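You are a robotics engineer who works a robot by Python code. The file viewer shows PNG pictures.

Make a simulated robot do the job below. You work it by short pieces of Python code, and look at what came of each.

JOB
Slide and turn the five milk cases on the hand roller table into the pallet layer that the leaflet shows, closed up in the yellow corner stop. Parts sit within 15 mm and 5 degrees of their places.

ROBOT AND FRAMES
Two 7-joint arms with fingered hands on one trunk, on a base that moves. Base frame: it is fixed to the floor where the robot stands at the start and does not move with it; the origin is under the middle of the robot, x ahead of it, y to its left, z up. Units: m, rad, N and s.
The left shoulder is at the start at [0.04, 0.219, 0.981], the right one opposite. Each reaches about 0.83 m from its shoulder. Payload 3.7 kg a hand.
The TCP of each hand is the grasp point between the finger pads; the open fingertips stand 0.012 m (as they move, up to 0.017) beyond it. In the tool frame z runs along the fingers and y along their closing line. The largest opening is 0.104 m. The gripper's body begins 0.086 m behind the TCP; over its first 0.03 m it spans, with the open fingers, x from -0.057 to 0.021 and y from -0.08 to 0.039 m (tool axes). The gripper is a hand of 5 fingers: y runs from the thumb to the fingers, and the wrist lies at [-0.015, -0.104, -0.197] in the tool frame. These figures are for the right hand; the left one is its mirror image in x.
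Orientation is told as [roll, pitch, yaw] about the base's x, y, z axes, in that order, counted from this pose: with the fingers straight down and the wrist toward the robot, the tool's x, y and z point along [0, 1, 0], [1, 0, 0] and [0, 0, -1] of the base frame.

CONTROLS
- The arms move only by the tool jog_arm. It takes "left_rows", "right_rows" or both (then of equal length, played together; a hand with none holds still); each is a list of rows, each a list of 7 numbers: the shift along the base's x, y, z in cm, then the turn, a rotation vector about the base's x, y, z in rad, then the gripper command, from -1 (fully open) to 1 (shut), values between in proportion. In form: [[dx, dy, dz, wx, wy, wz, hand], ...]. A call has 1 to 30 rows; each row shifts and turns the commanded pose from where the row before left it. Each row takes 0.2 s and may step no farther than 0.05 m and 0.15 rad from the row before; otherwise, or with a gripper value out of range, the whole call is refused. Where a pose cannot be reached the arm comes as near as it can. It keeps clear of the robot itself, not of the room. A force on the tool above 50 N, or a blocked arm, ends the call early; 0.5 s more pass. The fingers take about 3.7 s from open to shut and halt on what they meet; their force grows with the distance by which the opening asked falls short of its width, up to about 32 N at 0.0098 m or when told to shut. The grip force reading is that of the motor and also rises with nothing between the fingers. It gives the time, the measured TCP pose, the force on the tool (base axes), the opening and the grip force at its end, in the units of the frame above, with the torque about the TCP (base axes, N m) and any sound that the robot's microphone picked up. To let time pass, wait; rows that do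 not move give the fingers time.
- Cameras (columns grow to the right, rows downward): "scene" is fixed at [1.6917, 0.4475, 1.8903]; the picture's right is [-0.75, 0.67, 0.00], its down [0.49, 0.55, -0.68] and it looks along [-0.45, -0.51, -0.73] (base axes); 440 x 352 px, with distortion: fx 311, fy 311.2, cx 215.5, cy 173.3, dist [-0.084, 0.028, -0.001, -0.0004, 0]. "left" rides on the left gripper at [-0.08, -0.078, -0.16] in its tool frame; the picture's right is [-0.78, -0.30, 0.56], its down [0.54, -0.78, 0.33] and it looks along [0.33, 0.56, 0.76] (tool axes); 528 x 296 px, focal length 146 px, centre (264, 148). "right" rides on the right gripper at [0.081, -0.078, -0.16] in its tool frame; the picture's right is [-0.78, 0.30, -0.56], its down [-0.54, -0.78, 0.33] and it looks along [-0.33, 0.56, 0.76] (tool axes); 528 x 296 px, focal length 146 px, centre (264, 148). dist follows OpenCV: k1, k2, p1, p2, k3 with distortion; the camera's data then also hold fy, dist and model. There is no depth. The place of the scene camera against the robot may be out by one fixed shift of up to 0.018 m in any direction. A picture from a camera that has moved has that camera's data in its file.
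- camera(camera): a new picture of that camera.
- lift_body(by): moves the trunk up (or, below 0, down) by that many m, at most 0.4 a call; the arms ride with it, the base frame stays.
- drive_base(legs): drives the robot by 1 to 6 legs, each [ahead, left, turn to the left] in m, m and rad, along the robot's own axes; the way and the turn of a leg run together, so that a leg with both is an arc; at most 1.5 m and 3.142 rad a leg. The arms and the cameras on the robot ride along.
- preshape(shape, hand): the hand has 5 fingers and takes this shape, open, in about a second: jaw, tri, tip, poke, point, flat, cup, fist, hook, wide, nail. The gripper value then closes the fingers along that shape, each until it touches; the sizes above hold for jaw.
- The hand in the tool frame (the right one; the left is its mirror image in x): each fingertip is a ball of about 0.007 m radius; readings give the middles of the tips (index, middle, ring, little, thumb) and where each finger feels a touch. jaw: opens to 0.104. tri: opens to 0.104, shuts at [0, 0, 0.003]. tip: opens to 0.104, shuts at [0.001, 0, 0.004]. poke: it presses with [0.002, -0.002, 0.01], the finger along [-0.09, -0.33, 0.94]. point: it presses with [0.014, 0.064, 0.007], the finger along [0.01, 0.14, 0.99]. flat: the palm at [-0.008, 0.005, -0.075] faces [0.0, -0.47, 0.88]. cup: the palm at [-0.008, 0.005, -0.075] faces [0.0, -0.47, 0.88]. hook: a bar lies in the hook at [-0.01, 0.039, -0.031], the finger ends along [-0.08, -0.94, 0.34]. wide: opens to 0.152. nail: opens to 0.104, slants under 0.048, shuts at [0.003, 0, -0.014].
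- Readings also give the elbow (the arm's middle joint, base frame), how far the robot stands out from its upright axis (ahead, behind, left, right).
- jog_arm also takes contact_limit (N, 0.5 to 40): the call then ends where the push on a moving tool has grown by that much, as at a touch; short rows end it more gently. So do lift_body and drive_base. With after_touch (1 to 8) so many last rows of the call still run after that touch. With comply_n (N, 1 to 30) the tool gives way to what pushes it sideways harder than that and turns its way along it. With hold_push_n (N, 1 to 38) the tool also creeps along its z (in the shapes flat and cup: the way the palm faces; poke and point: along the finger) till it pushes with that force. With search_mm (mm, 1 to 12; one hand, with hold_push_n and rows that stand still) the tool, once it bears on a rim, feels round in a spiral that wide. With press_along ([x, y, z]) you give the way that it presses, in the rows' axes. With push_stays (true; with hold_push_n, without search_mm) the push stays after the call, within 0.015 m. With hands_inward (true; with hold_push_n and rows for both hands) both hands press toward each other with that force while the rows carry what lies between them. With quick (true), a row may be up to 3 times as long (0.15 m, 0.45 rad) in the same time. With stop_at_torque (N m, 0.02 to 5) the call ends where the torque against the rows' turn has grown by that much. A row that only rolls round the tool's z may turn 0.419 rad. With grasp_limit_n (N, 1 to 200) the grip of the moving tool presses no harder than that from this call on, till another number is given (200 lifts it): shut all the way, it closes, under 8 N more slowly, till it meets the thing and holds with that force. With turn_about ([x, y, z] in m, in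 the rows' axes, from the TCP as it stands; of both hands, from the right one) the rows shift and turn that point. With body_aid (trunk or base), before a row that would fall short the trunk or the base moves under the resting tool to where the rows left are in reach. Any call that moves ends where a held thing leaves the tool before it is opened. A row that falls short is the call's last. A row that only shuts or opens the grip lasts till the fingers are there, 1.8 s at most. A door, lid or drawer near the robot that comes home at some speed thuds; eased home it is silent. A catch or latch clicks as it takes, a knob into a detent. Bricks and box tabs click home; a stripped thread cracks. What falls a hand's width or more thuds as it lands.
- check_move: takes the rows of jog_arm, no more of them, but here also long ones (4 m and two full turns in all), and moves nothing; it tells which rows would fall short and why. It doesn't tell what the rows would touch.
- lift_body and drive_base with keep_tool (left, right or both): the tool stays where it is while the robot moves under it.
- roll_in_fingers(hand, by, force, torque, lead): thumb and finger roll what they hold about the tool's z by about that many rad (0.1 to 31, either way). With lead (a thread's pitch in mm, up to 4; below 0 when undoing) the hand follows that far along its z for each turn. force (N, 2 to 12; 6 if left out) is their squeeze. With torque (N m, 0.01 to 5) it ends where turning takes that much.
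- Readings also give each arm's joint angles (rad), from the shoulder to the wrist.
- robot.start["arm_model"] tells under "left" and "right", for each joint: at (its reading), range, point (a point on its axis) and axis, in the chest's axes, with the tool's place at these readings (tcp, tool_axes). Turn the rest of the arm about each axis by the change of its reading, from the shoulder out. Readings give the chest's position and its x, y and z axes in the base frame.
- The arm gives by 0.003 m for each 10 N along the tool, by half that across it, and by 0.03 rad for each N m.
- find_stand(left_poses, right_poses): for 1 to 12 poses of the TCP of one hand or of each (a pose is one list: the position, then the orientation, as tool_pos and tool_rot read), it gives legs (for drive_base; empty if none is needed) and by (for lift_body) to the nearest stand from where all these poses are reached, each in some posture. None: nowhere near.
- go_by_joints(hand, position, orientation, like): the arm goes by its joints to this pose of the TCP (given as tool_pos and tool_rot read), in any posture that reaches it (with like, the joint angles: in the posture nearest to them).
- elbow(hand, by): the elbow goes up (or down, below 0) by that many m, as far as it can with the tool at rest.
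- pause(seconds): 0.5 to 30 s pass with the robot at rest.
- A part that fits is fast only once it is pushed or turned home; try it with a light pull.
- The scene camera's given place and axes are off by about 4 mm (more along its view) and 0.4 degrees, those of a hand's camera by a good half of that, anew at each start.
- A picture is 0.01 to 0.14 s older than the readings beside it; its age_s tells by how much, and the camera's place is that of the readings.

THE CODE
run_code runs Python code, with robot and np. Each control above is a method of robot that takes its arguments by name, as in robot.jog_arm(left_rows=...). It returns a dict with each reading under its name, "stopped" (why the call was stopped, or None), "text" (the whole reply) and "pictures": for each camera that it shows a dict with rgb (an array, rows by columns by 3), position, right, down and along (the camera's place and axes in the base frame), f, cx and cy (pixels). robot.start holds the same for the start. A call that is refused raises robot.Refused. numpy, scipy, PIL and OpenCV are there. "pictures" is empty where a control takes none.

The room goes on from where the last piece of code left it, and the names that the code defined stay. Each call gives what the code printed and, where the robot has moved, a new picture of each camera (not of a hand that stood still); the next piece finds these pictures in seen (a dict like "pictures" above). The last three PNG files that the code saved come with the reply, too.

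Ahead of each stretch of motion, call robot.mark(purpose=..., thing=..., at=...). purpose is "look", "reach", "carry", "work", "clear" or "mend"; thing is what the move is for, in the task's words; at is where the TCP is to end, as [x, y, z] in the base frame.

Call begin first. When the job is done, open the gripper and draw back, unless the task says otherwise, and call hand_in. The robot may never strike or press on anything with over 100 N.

Request:
begin()

```text
The code runs in /workdir/runs/start0.
time_s: 0.0
left_tool_pos: [0.4258, -0.0288, 1.0548]
left_tool_rot: [-0.001, -0.001, 0.002]
left_force: [0.2, -0.5, -0.3]
left_ft_torque: [0.01, -0.01, 0.0]
left_finger_gap: 0.1037
left_gripper_force: 0.0
left_shape: jaw
left_fingertips: [[-0.0058, 0.0582, 0.0029], [0.0101, 0.0597, 0.0033], [0.0277, 0.0603, 0.0005], [0.0428, 0.0567, -0.0194], [0.0002, -0.0593, 0.0028]]
left_joint angles: [2.253, 0.225, -1.463, 1.606, -1.531, 1.684, -1.754]
left_elbow: [0.2791, 0.2697, 1.1816]
right_tool_pos: [0.3392, -0.3809, 1.0762]
right_tool_rot: [0.0, 0.0, 0.0]
right_force: [0.1, 0.9, 0.3]
right_ft_torque: [0.0, -0.03, 0.01]
right_finger_gap: 0.1037
right_gripper_force: 0.1
right_shape: jaw
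right_fingertips: [[0.0063, 0.0583, 0.0025], [-0.0097, 0.059, 0.0037], [-0.0279, 0.0593, -0.0005], [-0.0425, 0.0566, -0.0184], [0.0005, -0.0592, 0.0018]]
right_joint angles: [2.007, 1.304, -0.923, 1.878, -1.485, 2.012, -2.567]
right_elbow: [0.1256, -0.5219, 1.0305]
trunk travel left (down, up): [-0.218, 0.253]
robot x, y, heading: [0.0, 0.0007, 0.001]
stands out: [0.501, 0.43, 0.328, 0.593]
chest position: [0.0004, -0.002, 0.9808]
chest axes: [[1.0, 0.0, -0.0006], [0.0, 1.0, 0.0019], [0.0006, -0.0019, 1.0]]
at 0 s; pictures: scene, right, left
```

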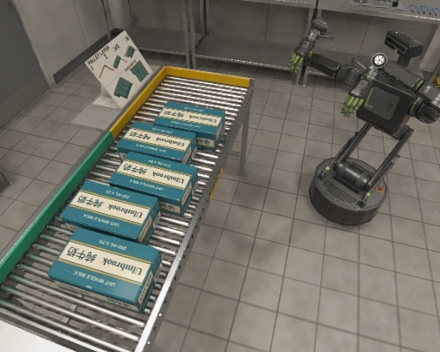

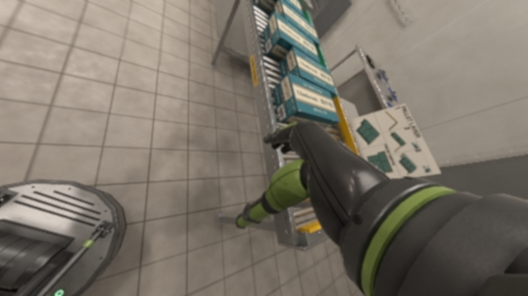

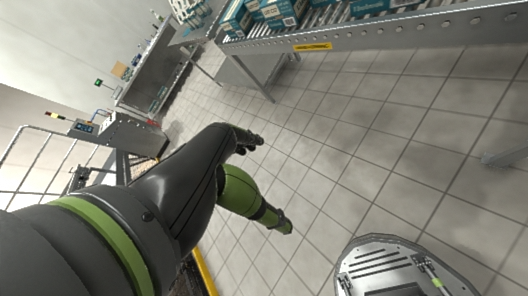

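```python
from PIL import Image
import cv2
P=robot.start['pictures']
for k,v in P.items():
    print(k,{a:b for a,b in v.items() if a!='rgb'})
im=Image.fromarray(P['scene']['rgb'])
im.resize((1760,1408),Image.LANCZOS).save('scene.png')
im.crop((70,20,170,120)).resize((1200,1200),Image.BICUBIC).save('leaf.png')
Image.fromarray(P['right']['rgb']).crop((330,80,460,200)).resize((1300,1200),Image.BICUBIC).save('leaf2.png')
print(robot.start.keys())
print(robot.start['arm_model'])
```

```text
scene {'position': array([1.6917, 0.4475, 1.8903]), 'right': array([-0.7468,  0.665 ,  0.    ]), 'down': array([ 0.4874,  0.5474, -0.6803]), 'along': array([-0.4524, -0.5081, -0.7329]), 'f': 311.0, 'cx': 215.5, 'cy': 173.3, 'fy': 311.2, 'dist': array([-0.084 ,  0.028 , -0.001 , -0.0004,  0.    ]), 'model': 'radial', 'age_s': 0.027}
right {'position': array([ 0.2613, -0.3013,  1.2361]), 'right': array([ 0.2966, -0.7767,  0.5557]), 'down': array([-0.7775, -0.5343, -0.3319]), 'along': array([ 0.5546, -0.3336, -0.7623]), 'f': 146.0, 'cx': 264.0, 'cy': 148.0, 'age_s': 0.023}
left {'position': array([ 0.347 , -0.1084,  1.2139]), 'right': array([-0.2949, -0.7762, -0.5573]), 'down': array([-0.7779,  0.5337, -0.3318]), 'along': array([ 0.5549,  0.3357, -0.7612]), 'f': 146.0, 'cx': 264.0, 'cy': 148.0, 'age_s': 0.045}
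dict_keys(['stopped', 'text', 'time_s', 'left_tool_pos', 'left_tool_rot', 'left_force', 'left_ft_torque', 'left_finger_gap', 'left_gripper_force', 'left_shape', 'left_fingertips', 'left_joint angles', 'left_elbow', 'right_tool_pos', 'right_tool_rot', 'right_force', 'right_ft_torque', 'right_finger_gap', 'right_gripper_force', 'right_shape', 'right_fingertips', 'right_joint angles', 'right_elbow', 'trunk travel left (down, up)', 'robot x, y, heading', 'stands out', 'chest position', 'chest axes', 'pictures', 'arm_model'])
{'left': {'at': [2.2527, 0.22497, -1.46328, 1.60553, -1.53118, 1.68442, -1.75458], 'range': [[-1.15192, 2.96706], [-0.40143, 2.56563], [-2.56563, 2.56563], [0.03491, 2.51327], [-2.86234, 2.86234], [-2.00713, 2.00713], [-3.00197, 3.00197]], 'point': [[0.0395, 0.1525, 0.0003], [0.0395, 0.221, 0.0002], [0.1114, 0.2423, 0.0587], [0.2815, 0.2727, 0.1996], [0.304, 0.1851, 0.2311], [0.3195, -0.0092, 0.2716], [0.3527, -0.0093, 0.2277]], 'axis': [[0.0, -1.0, 0.0019], [-0.6308, 0.0015, 0.776], [-0.7564, -0.2242, -0.6144], [0.6457, -0.1061, -0.7562], [-0.078, 0.976, -0.2036], [0.7845, 0.1861, 0.5915], [-0.6023, 0.0021, 0.7982]], 'slides': [False, False, False, False, False, False, False], 'tcp': [0.4241, -0.0248, 0.0745], 'tool_axes': [[-0.0015, 1.0, -0.0037], [1.0, 0.0015, 0.0006], [0.0006, -0.0037, -1.0]]}, 'right': {'at': [2.0073, 1.30446, -0.92363, 1.87815, -1.4851, 2.01149, -2.56738], 'range': [[-1.15192, 2.96706], [-0.40143, 2.56563], [-2.56563, 2.56563], [0.03491, 2.51327], [-2.86234, 2.86234], [-2.00713, 2.00713], [-3.00197, 3.00197]], 'point': [[0.0395, -0.1488, 0.0009], [0.0395, -0.2173, 0.001], [0.0622, -0.3091, 0.0118], [0.124, -0.519, 0.0544], [0.1639, -0.4899, 0.1364], [0.2335, -0.3916, 0.295], [0.2666, -0.3917, 0.2511]], 'axis': [[0.0, -1.0, 0.0019],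 [0.4232, -0.0017, -0.906], [0.2385, -0.9645, 0.1132], [-0.8646, -0.1578, 0.4769], [0.3493, 0.4935, 0.7965], [-0.4337, 0.8387, -0.3294], [0.6022, -0.0022, -0.7984]], 'slides': [False, False, False, False, False, False, False], 'tcp': [0.338, -0.3771, 0.0978], 'tool_axes': [[-0.0001, 1.0, -0.0028], [1.0, 0.0001, 0.0005], [0.0005, -0.0028, -1.0]]}}
at 0 s; pictures: scene.png, leaf.png, leaf2.png
```

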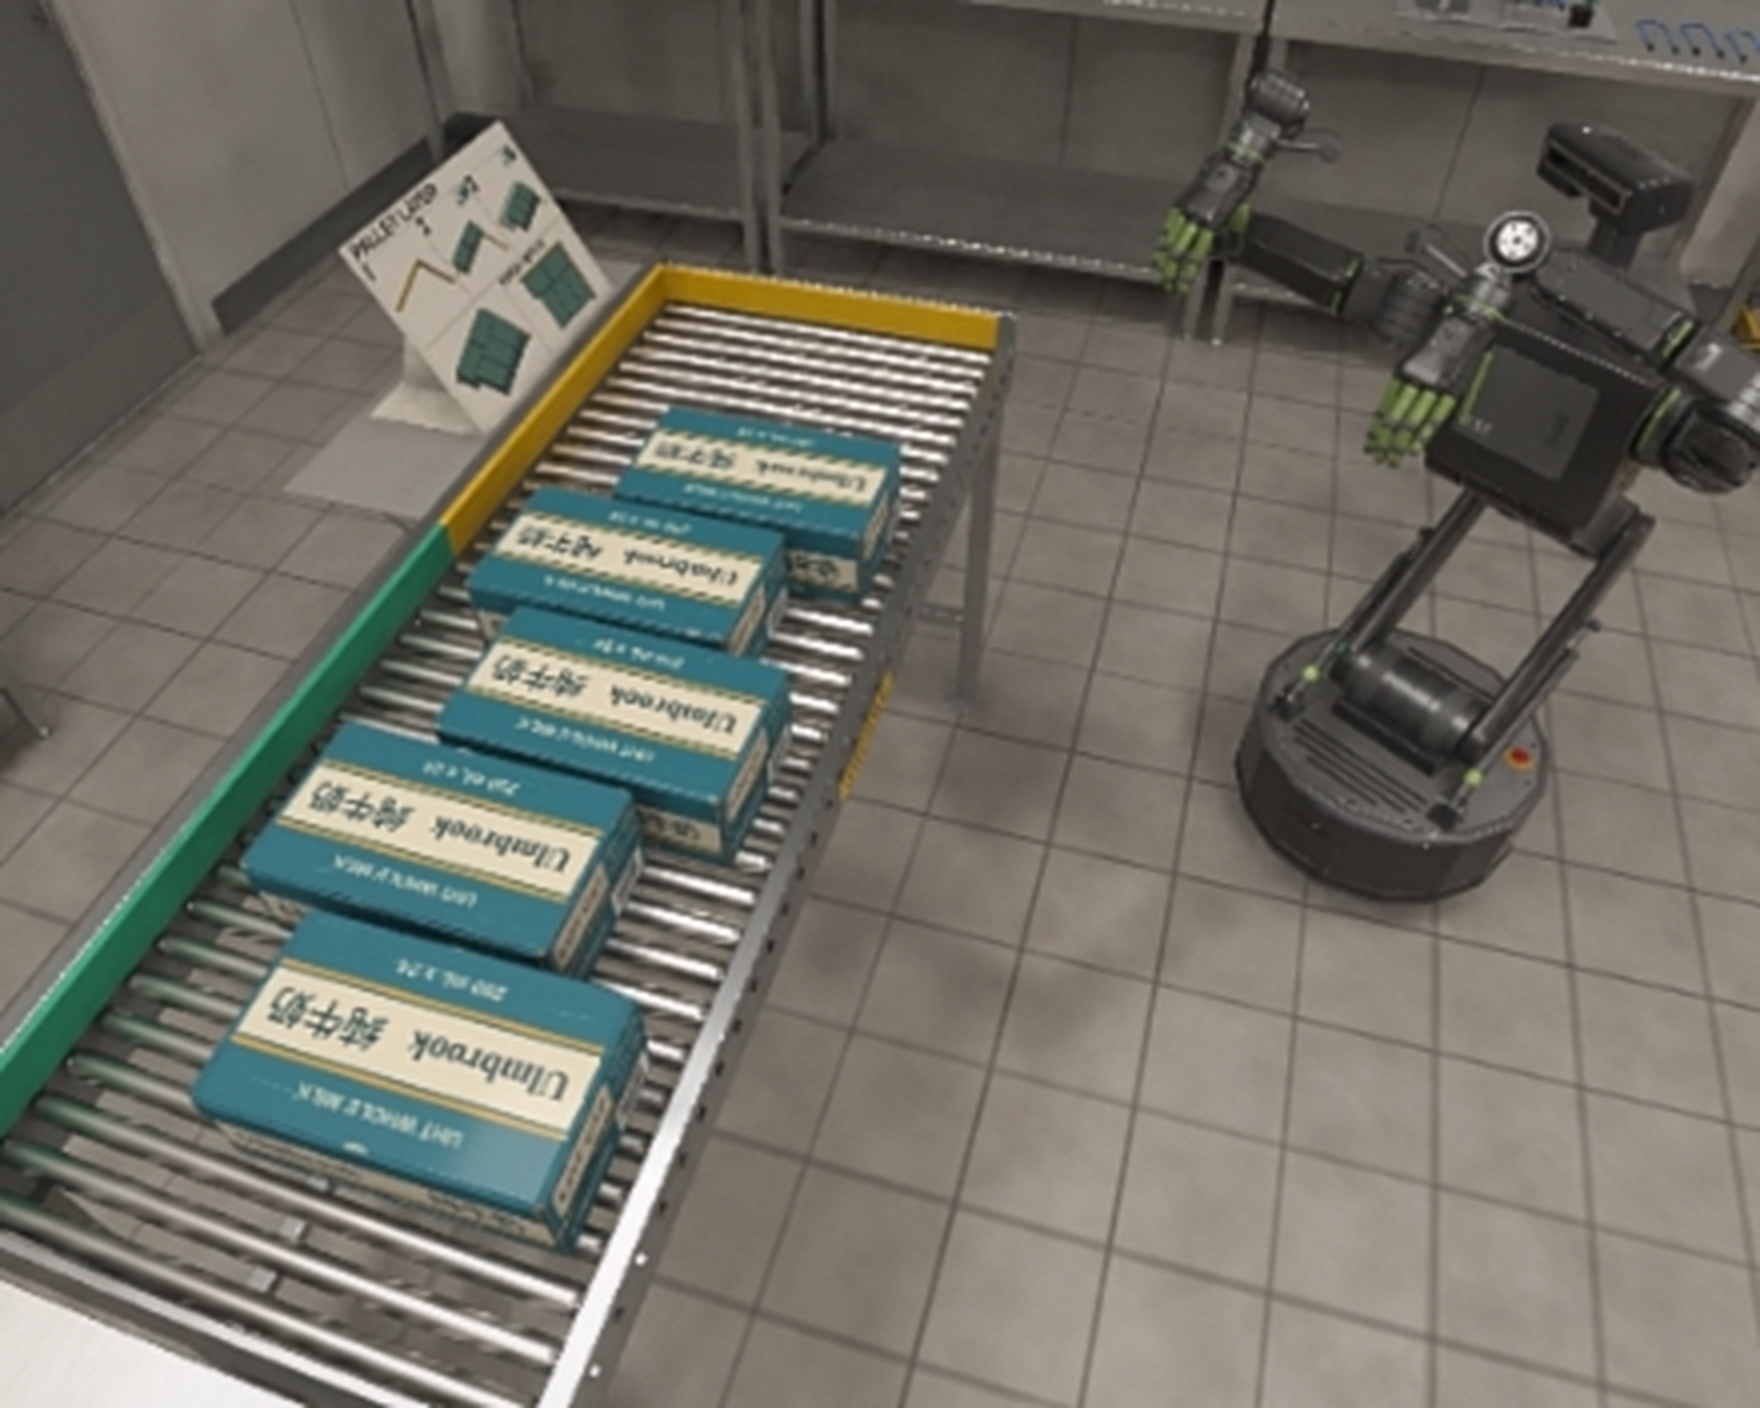

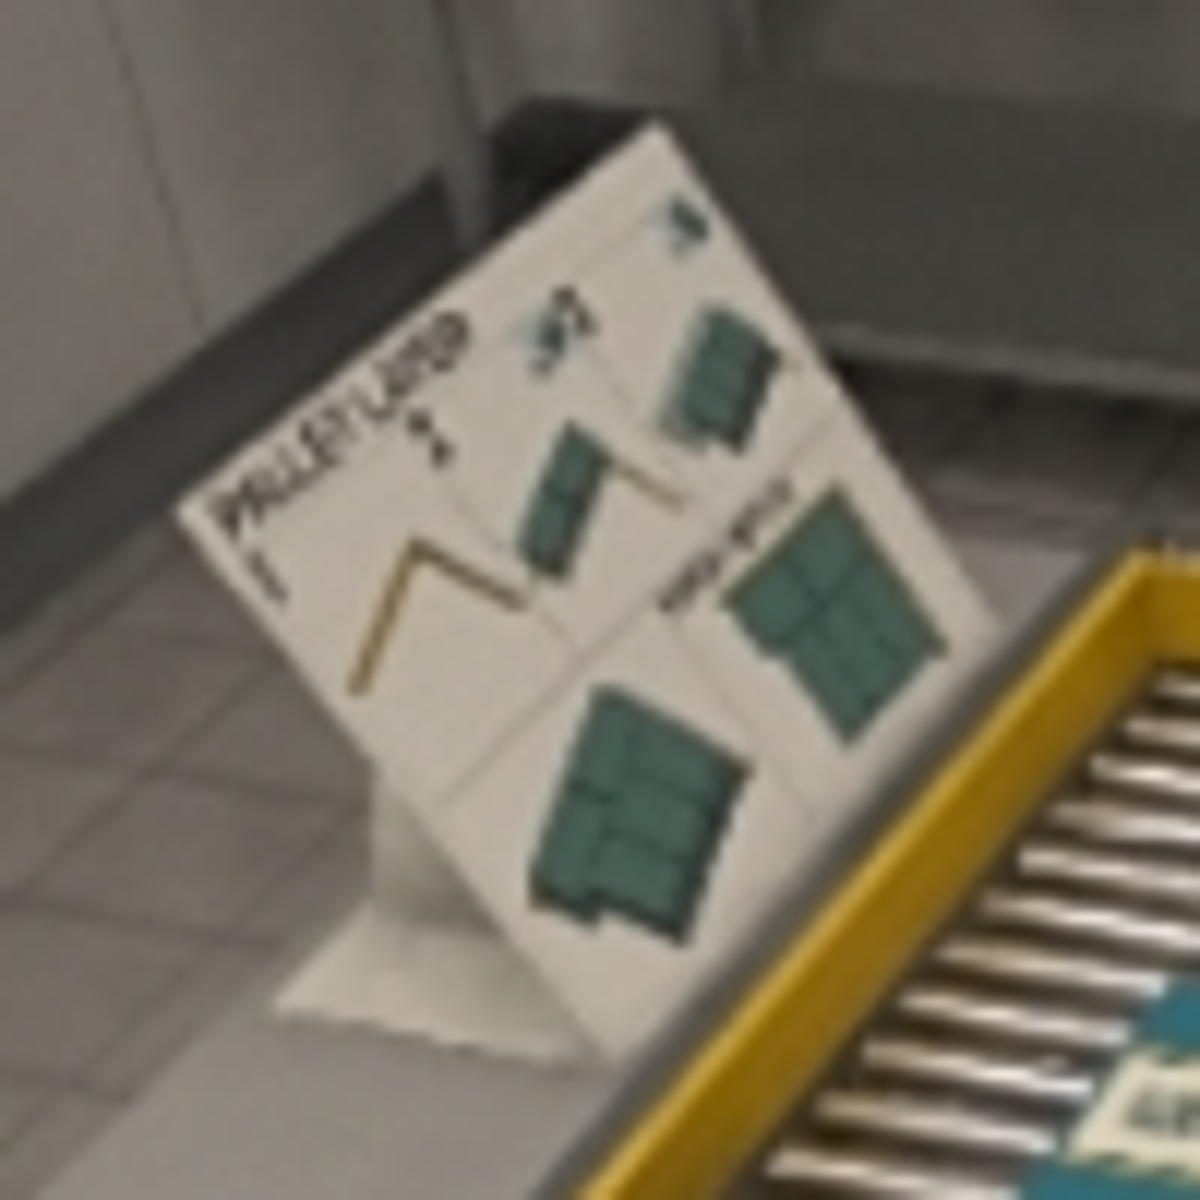

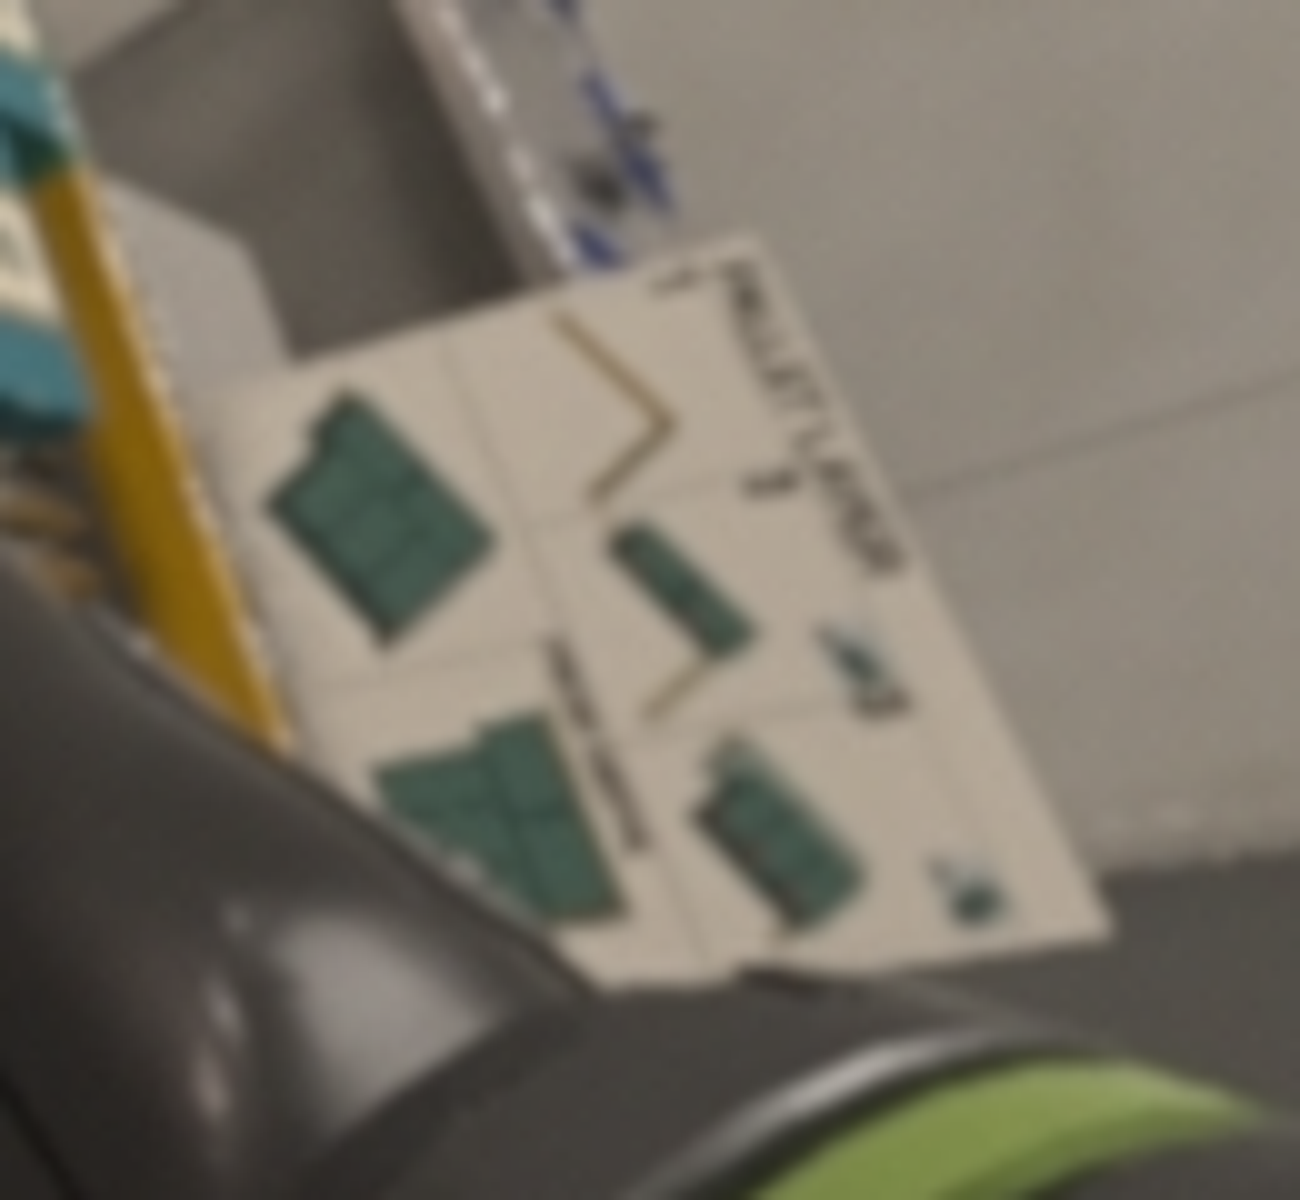

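```python
def avg(cam,n=8):
    L=[robot.camera(camera=cam)['pictures'][cam] for _ in range(n)]
    d=dict(L[-1]); d['rgb']=np.mean([l['rgb'].astype(float) for l in L],0).round().astype(np.uint8)
    return d
S0=avg('scene'); R0=avg('right'); L0=avg('left')
def Kd(c):
    K=np.array([[c['f'],0,c['cx']],[0,c.get('fy',c['f']),c['cy']],[0,0,1.]])
    d=np.array(c.get('dist',np.zeros(5)),float)
    return K,d
def Rm(c): return np.array([c['right'],c['down'],c['along']],float)
def ray(c,uv):
    K,d=Kd(c)
    p=cv2.undistortPoints(np.array(uv,float).reshape(-1,1,2),K,d).reshape(-1,2)
    v=np.c_[p,np.ones(len(p))]@Rm(c)
    return v/np.linalg.norm(v,axis=1)[:,None]
def onz(c,uv,z):
    r=ray(c,uv); p=np.array(c['position'])
    return p+r*((z-p[2])/r[:,2])[:,None]
def proj(c,X):
    K,d=Kd(c); X=(np.array(X,float).reshape(-1,3)-np.array(c['position']))@Rm(c).T
    return cv2.projectPoints(X,np.zeros(3),np.zeros(3),K,d)[0].reshape(-1,2)
def tri(obs):
    A=np.zeros((3,3));b=np.zeros(3)
    for c,uv in obs:
        r=ray(c,[uv])[0]; M=np.eye(3)-np.outer(r,r); A+=M;b+=M@np.array(c['position'])
    X=np.linalg.solve(A,b)
    return X,[np.round(proj(c,X)[0]-uv,1) for c,uv in obs]
src=np.float32([[178,510],[660,120],[1040,690],[615,1075]])/12+np.float32([70,20])-0.5
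H=cv2.getPerspectiveTransform(src,np.float32([[0,0],[1200,0],[1200,900],[0,900]]))
Image.fromarray(cv2.warpPerspective(S0['rgb'],H,(1200,900),flags=cv2.INTER_CUBIC)).save('leaf.png')
Image.fromarray(R0['rgb']).resize((1584,888),Image.BICUBIC).save('r.png')
Image.fromarray(L0['rgb']).resize((1584,888),Image.BICUBIC).save('l.png')
```

```text
at 0 s; pictures: leaf.png, r.png, l.png
```

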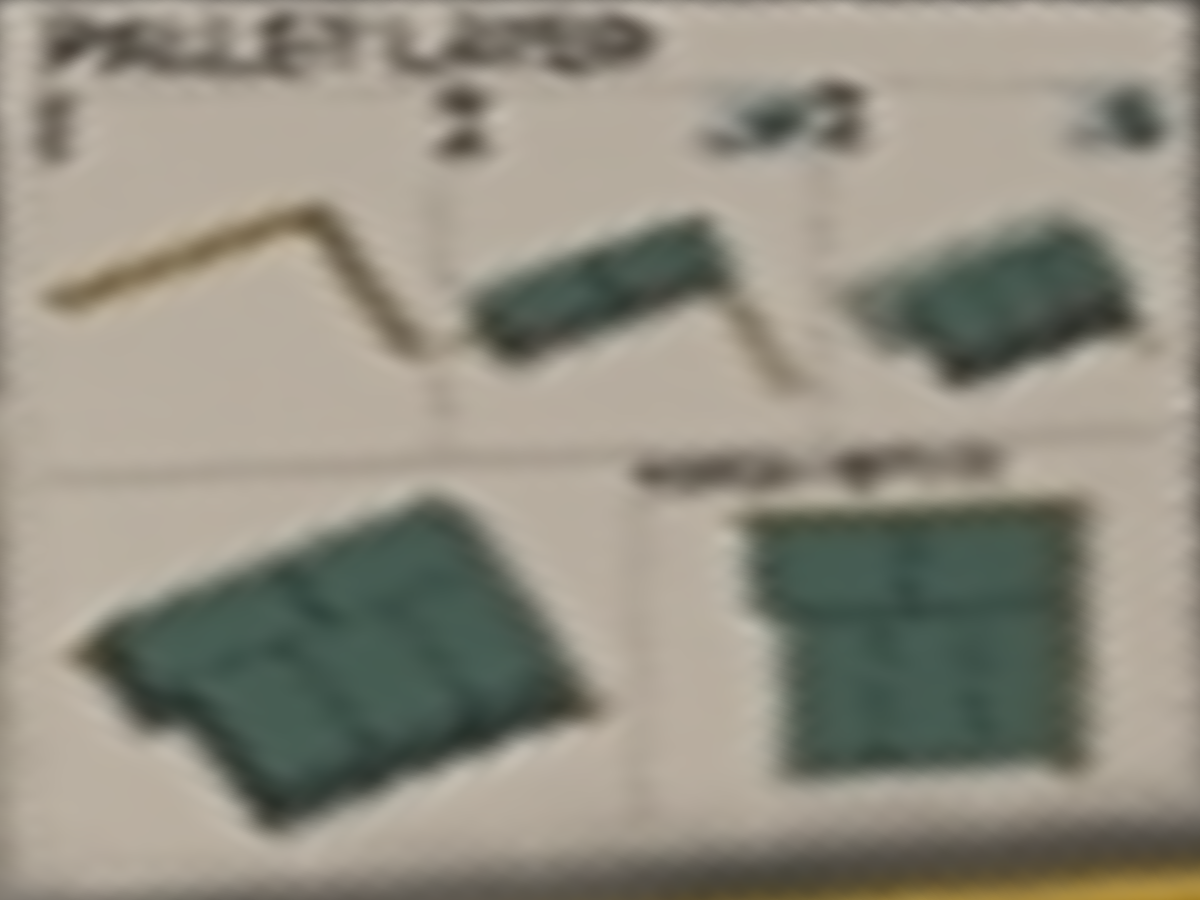

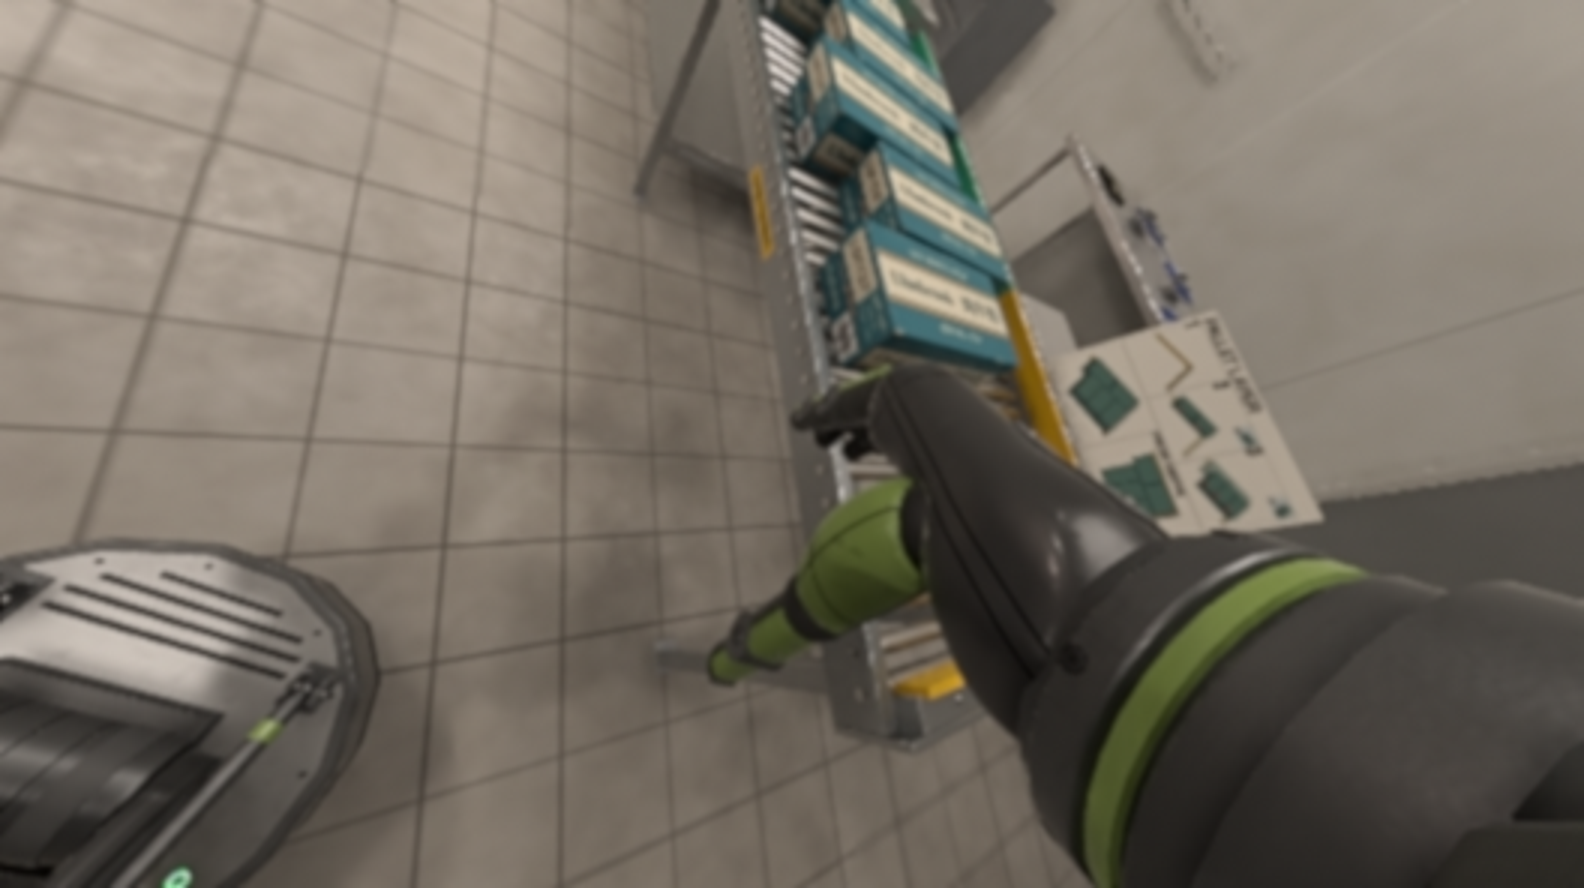

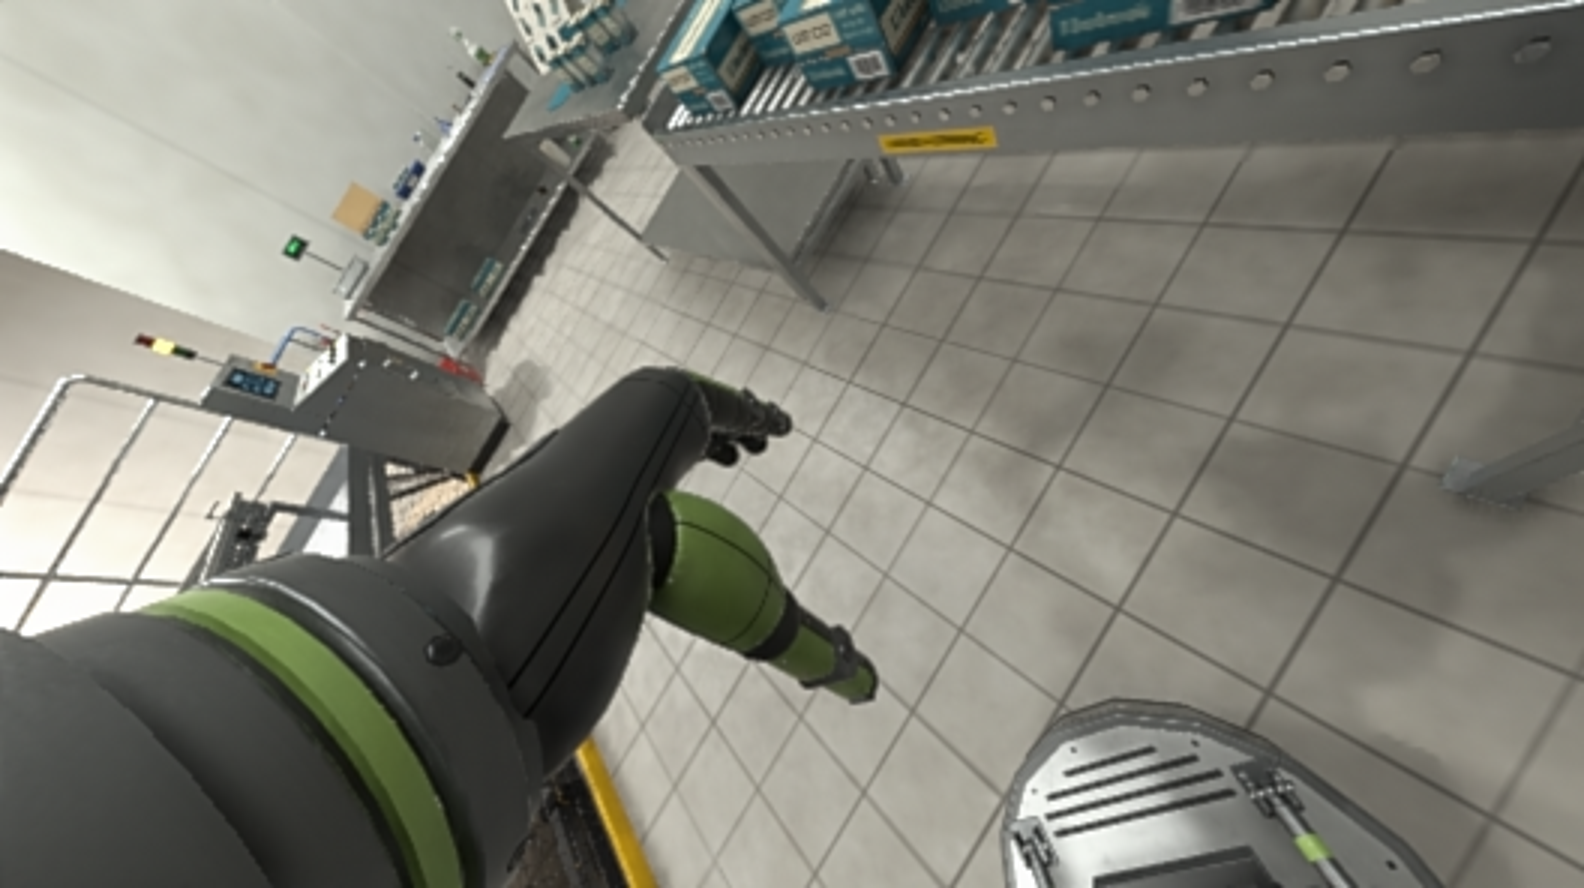

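```python
s4=lambda x,y:((x+.5)/4-.5,(y+.5)/4-.5)
s3=lambda x,y:((x+.5)/3-.5,(y+.5)/3-.5)
for n,o in dict(yl=[(S0,s4(443,522)),(R0,s3(1015,288))],
 c1nl=[(S0,s4(862,557)),(R0,s3(862,222))],c1nr=[(S0,s4(902,445)),(R0,s3(895,338))],c1fr=[(S0,s4(668,405)),(R0,s3(1015,368))],
 yend=[(S0,s4(1000,318)),(R0,s3(930,697))],
 lab1=[(S0,s4(889,680)),(R0,s3(768,255)),(L0,s3(995,137))],lab2=[(S0,s4(845,790)),(R0,s3(756,168)),(L0,s3(882,144))],
 foot=[(S0,s4(962,708)),(R0,s3(668,655)),(L0,s3(1470,485))],
 ).items():
    print(n,*tri(o))
def topview(c,z,x0=0.5,x1=2.2,y0=-1.4,y1=0.8,s=600):
    xs=np.arange(x1,x0,-1/s); ys=np.arange(y1,y0,-1/s)
    X,Y=np.meshgrid(xs,ys,indexing='ij')
    uv=proj(c,np.c_[X.ravel(),Y.ravel(),np.full(X.size,z)]).astype(np.float32).reshape(X.shape+(2,))
    im=cv2.remap(c['rgb'],uv[...,0],uv[...,1],cv2.INTER_CUBIC)
    for x in np.arange(np.ceil(x0*10)/10,x1,0.1):
        r=int((x1-x)*s); cv2.line(im,(0,r),(12,r),(255,0,0),1); cv2.putText(im,'%.1f'%x,(14,r+4),0,0.4,(255,255,0))
    for y in np.arange(np.ceil(y0*10)/10,y1,0.1):
        q=int((y1-y)*s); cv2.line(im,(q,0),(q,12),(255,0,0),1); cv2.putText(im,'%.1f'%y,(q-12,24),0,0.4,(255,255,0))
    return im
Image.fromarray(topview(S0,0.85)).save('top.png')
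```

```text
yl [ 1.26672349 -0.85034159  0.8681551 ] [array([0.2, 0.4]), array([ 0.4, -0. ])]
c1nl [ 0.92584789 -0.42009797  0.89583669] [array([-0.7, -0.8]), array([-1.1, -0.1])]
c1nr [ 0.74801648 -0.53305051  0.90811814] [array([0.3, 0.4]), array([0.7, 0. ])]
c1fr [ 0.92903821 -0.80898397  0.90750347] [array([0.6, 1.4]), array([1.7, 0. ])]
yend [ 0.35714846 -0.72567305  0.8636471 ] [array([0.1, 0.2]), array([0.4, 0.1])]
lab1 [ 0.93661525 -0.3489849   0.73514972] [array([0.3, 0.1]), array([0.6, 0.3]), array([-0.5,  0.3])]
lab2 [ 1.10081277 -0.24608599  0.74263769] [array([0.4, 0.2]), array([0.3, 0.4]), array([-0.3, -0.3])]
foot [ 0.37141382 -0.72970728 -0.04040221] [array([-0.4, -0.3]), array([-1. ,  0.3]), array([-0. , -0.7])]
at 0 s; pictures: top.png
```

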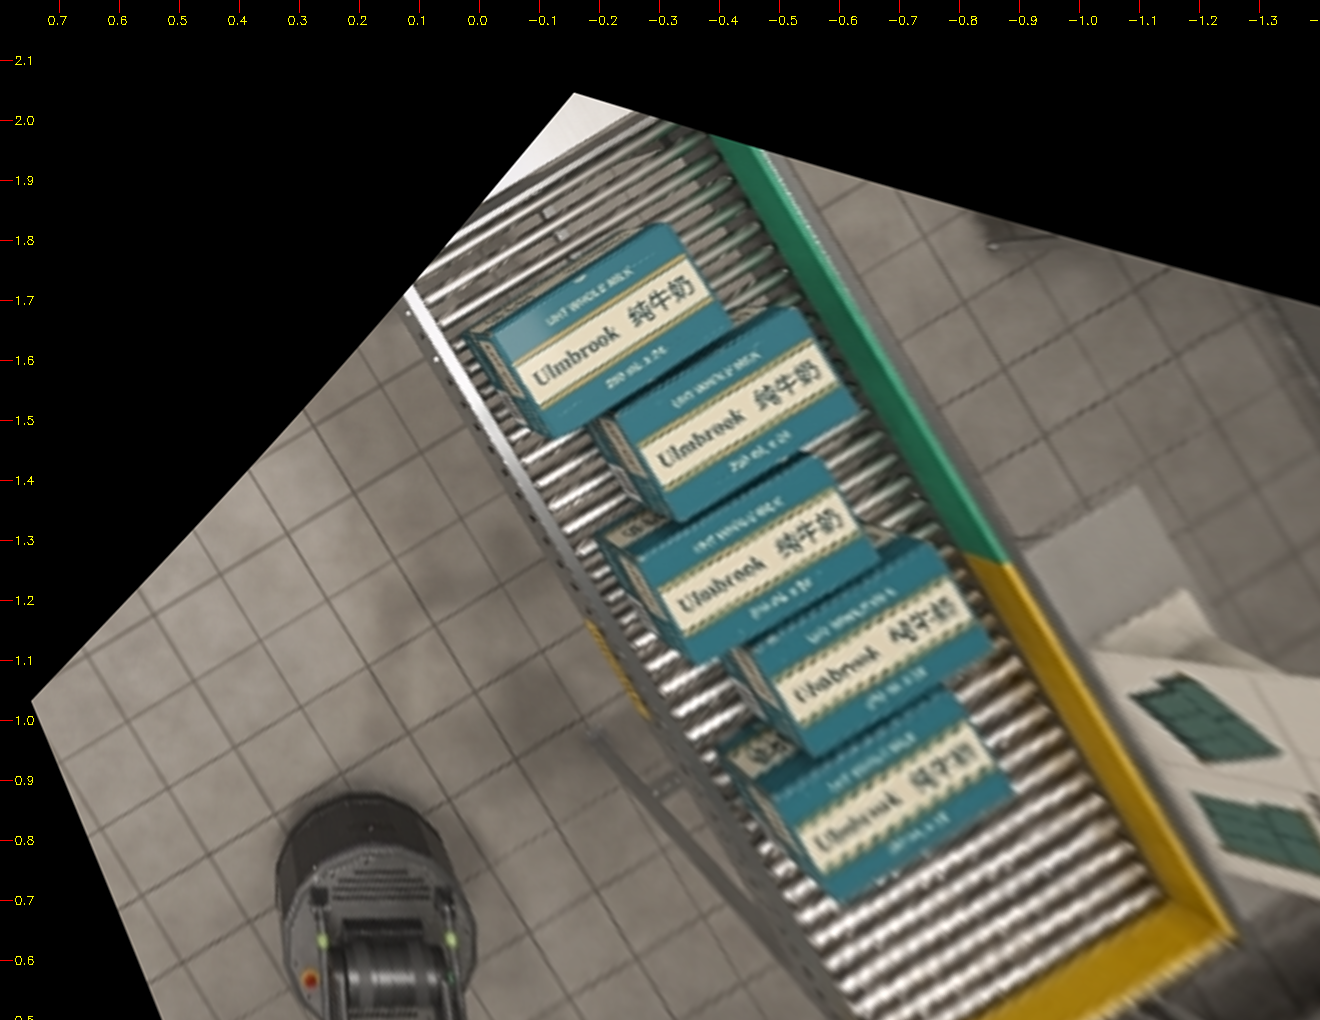

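```python
a=onz(S0,[s4(443,522),s4(662,265),s4(1000,318),s4(0,1062)],0.866); print(a)
for i,j in[(1,0),(1,3),(2,1)]:
    d=a[j]-a[i]; print(np.degrees(np.arctan2(d[1],d[0])),np.linalg.norm(d))
TH=np.radians(-58.5); O=a[1].copy(); O[2]=0
def Rz(t): return np.array([[np.cos(t),-np.sin(t),0],[np.sin(t),np.cos(t),0],[0,0,1]])
def T2B(p): return np.array(p,float)@Rz(TH).T+O
def B2T(p): return (np.array(p,float)-O)@Rz(TH)
def tv(c,z,x0=-0.75,x1=0.12,y0=-0.12,y1=1.7,s=900,grid=False):
    xs=x1-np.arange(int((x1-x0)*s))/s; ys=y1-np.arange(int((y1-y0)*s))/s
    X,Y=np.meshgrid(xs,ys,indexing='ij')
    W=T2B(np.c_[X.ravel(),Y.ravel(),np.full(X.size,z)])
    uv=proj(c,W).astype(np.float32)
    uv[((W-np.array(c['position']))@np.array(c['along']))<0.02]=-10
    uv=uv.reshape(X.shape+(2,))
    im=cv2.remap(c['rgb'],uv[...,0],uv[...,1],cv2.INTER_CUBIC)
    for x in np.arange(np.ceil(x0*10)/10,x1,0.1):
        r=int(round((x1-x)*s)); cv2.line(im,(0,r),(im.shape[1] if grid else 12,r),(255,0,0),1); cv2.putText(im,'%.1f'%x,(14,r+4),0,0.45,(255,255,0))
    for y in np.arange(np.ceil(y0*10)/10,y1,0.1):
        q=int(round((y1-y)*s)); cv2.line(im,(q,0),(q,im.shape[0] if grid else 12),(255,0,0),1); cv2.putText(im,'%.1f'%y,(q-12,24),0,0.45,(255,255,0))
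    return im
Image.fromarray(tv(S0,0.905,grid=True)).save('top.png')
Image.fromarray(tv(S0,0.78,grid=True)).save('top2.png')
print(B2T([0,0,0]),B2T(S0['position']))
```

```text
[[ 1.2649939  -0.85671832  0.866     ]
 [ 0.65781593 -1.22256775  0.866     ]
 [ 0.35893497 -0.72497326  0.866     ]
 [ 1.95077905 -0.44408963  0.866     ]]
31.070674500958933 0.7088800235543915
31.051659195989785 1.5092321961203645
-59.0087973221633 0.5804568097683835
[-1.38611825  0.07790961  0.        ] [-0.8837639   1.75413908  1.8903    ]
at 0 s; pictures: top.png, top2.png
```

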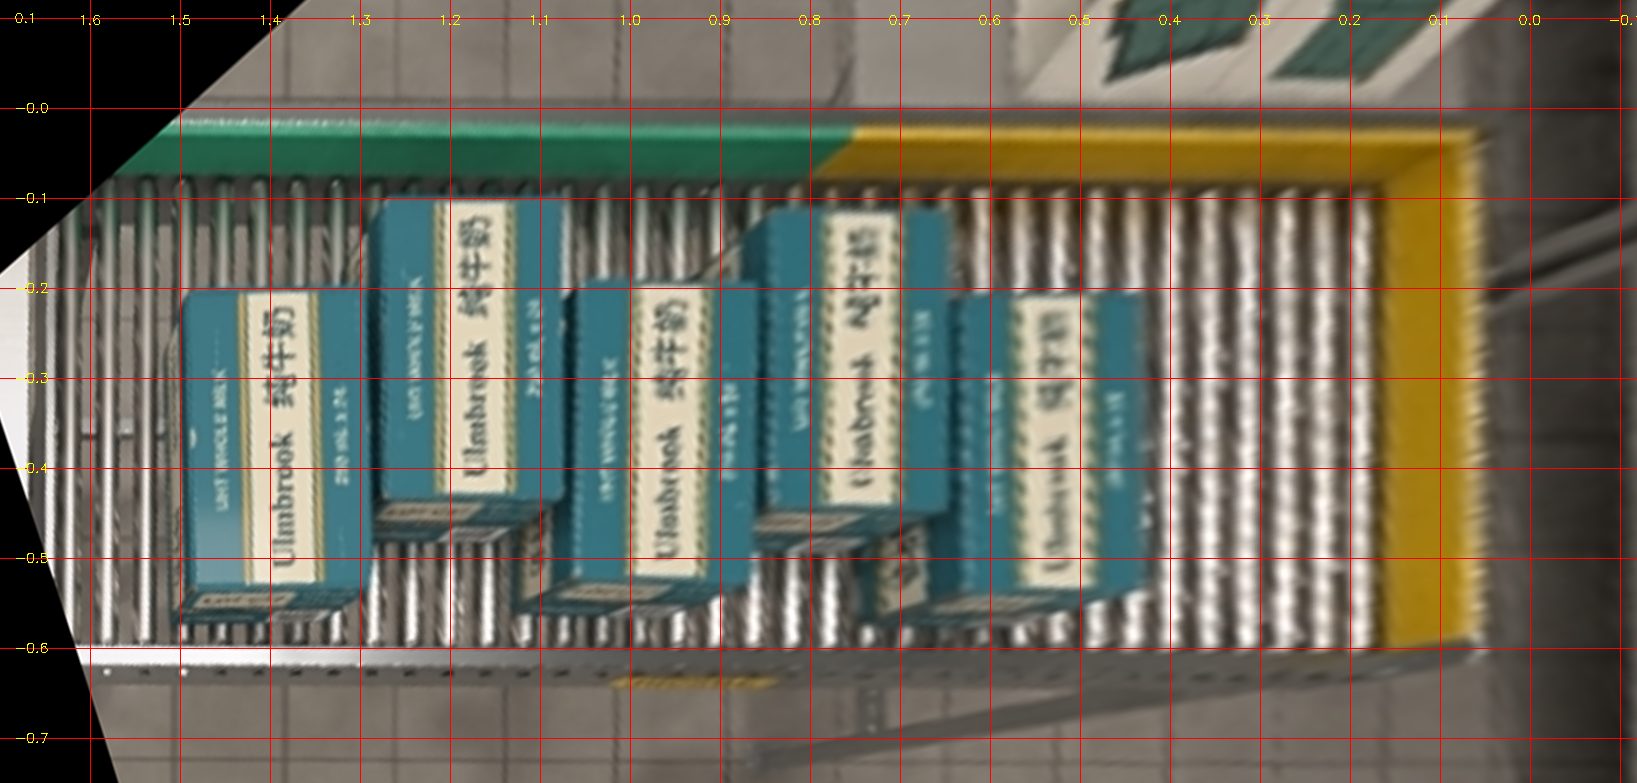

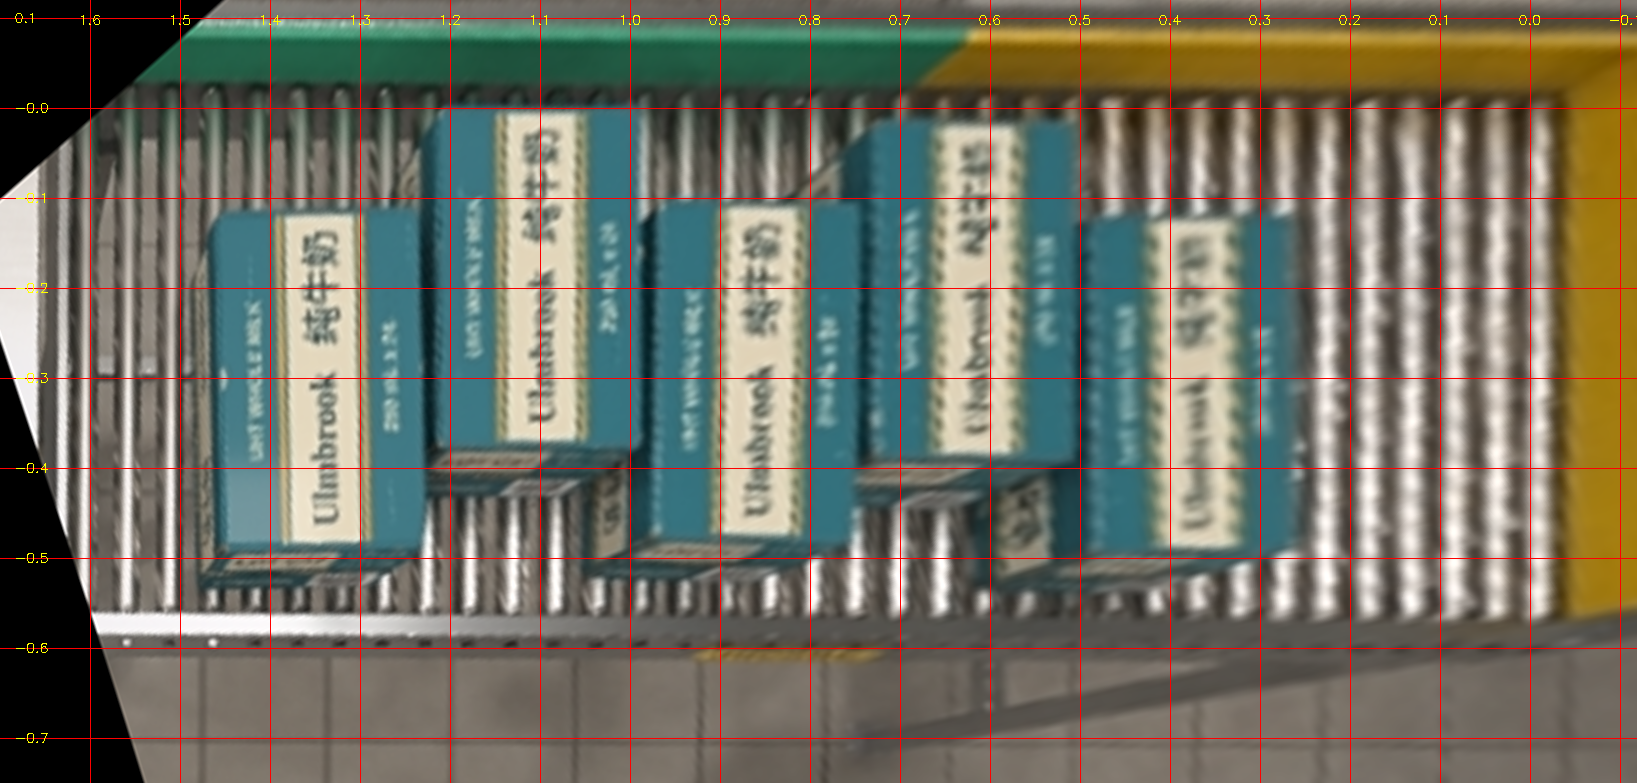

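```python
def crop(c,box,k):
    x0,y0,x1,y1=box
    im=np.array(Image.fromarray(c['rgb']).crop(box).resize(((x1-x0)*k,(y1-y0)*k),Image.BICUBIC))
    f=lambda X:((proj(c,X)-[x0,y0]+.5)*k-.5)
    return im,f
def poly(im,f,X,col=(255,0,0),closed=False):
    X=np.array(X,float)
    if closed: X=np.r_[X,X[:1]]
    Y=np.concatenate([np.linspace(X[i],X[i+1],12) for i in range(len(X)-1)])
    cv2.polylines(im,[np.round(np.clip(f(Y),-1e4,1e4)*8).astype(np.int32)],False,col,1,cv2.LINE_AA,3)
im,f=crop(S0,(280,0,440,240),6)
t=np.linspace(0,2*np.pi,40)
for z,col in[(0.03,(255,0,0)),(0.22,(0,255,0))]:
    poly(im,f,np.c_[0.26*np.cos(t),0.26*np.sin(t),0*t+z],col)
poly(im,f,[[0,0,0],[0,0,1.3]],(255,255,0))
poly(im,f,[[0.12,-.12,0.75],[0.12,.12,0.75],[0.12,.12,1.03],[0.12,-.12,1.03]],(0,255,255),True)
poly(im,f,[[0.04,-.219,0.981],[0.04,.219,0.981],robot.start['left_elbow']],(255,0,255))
Image.fromarray(im).save('rob.png')
im,f=crop(L0,(200,0,528,120),5); Image.fromarray(im).save('l.png')
im,f=crop(S0,(100,230,220,352),10); Image.fromarray(im).save('s.png')
print(onz(L0,[s3(1120,700)],0.22),onz(R0,[s3(378,660)],0.22))
```

```text
[[ 0.26131108 -0.05986387  0.22      ]] [[ 0.18565644 -0.20328059  0.22      ]]
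at 0 s; pictures: rob.png, l.png, s.png
```

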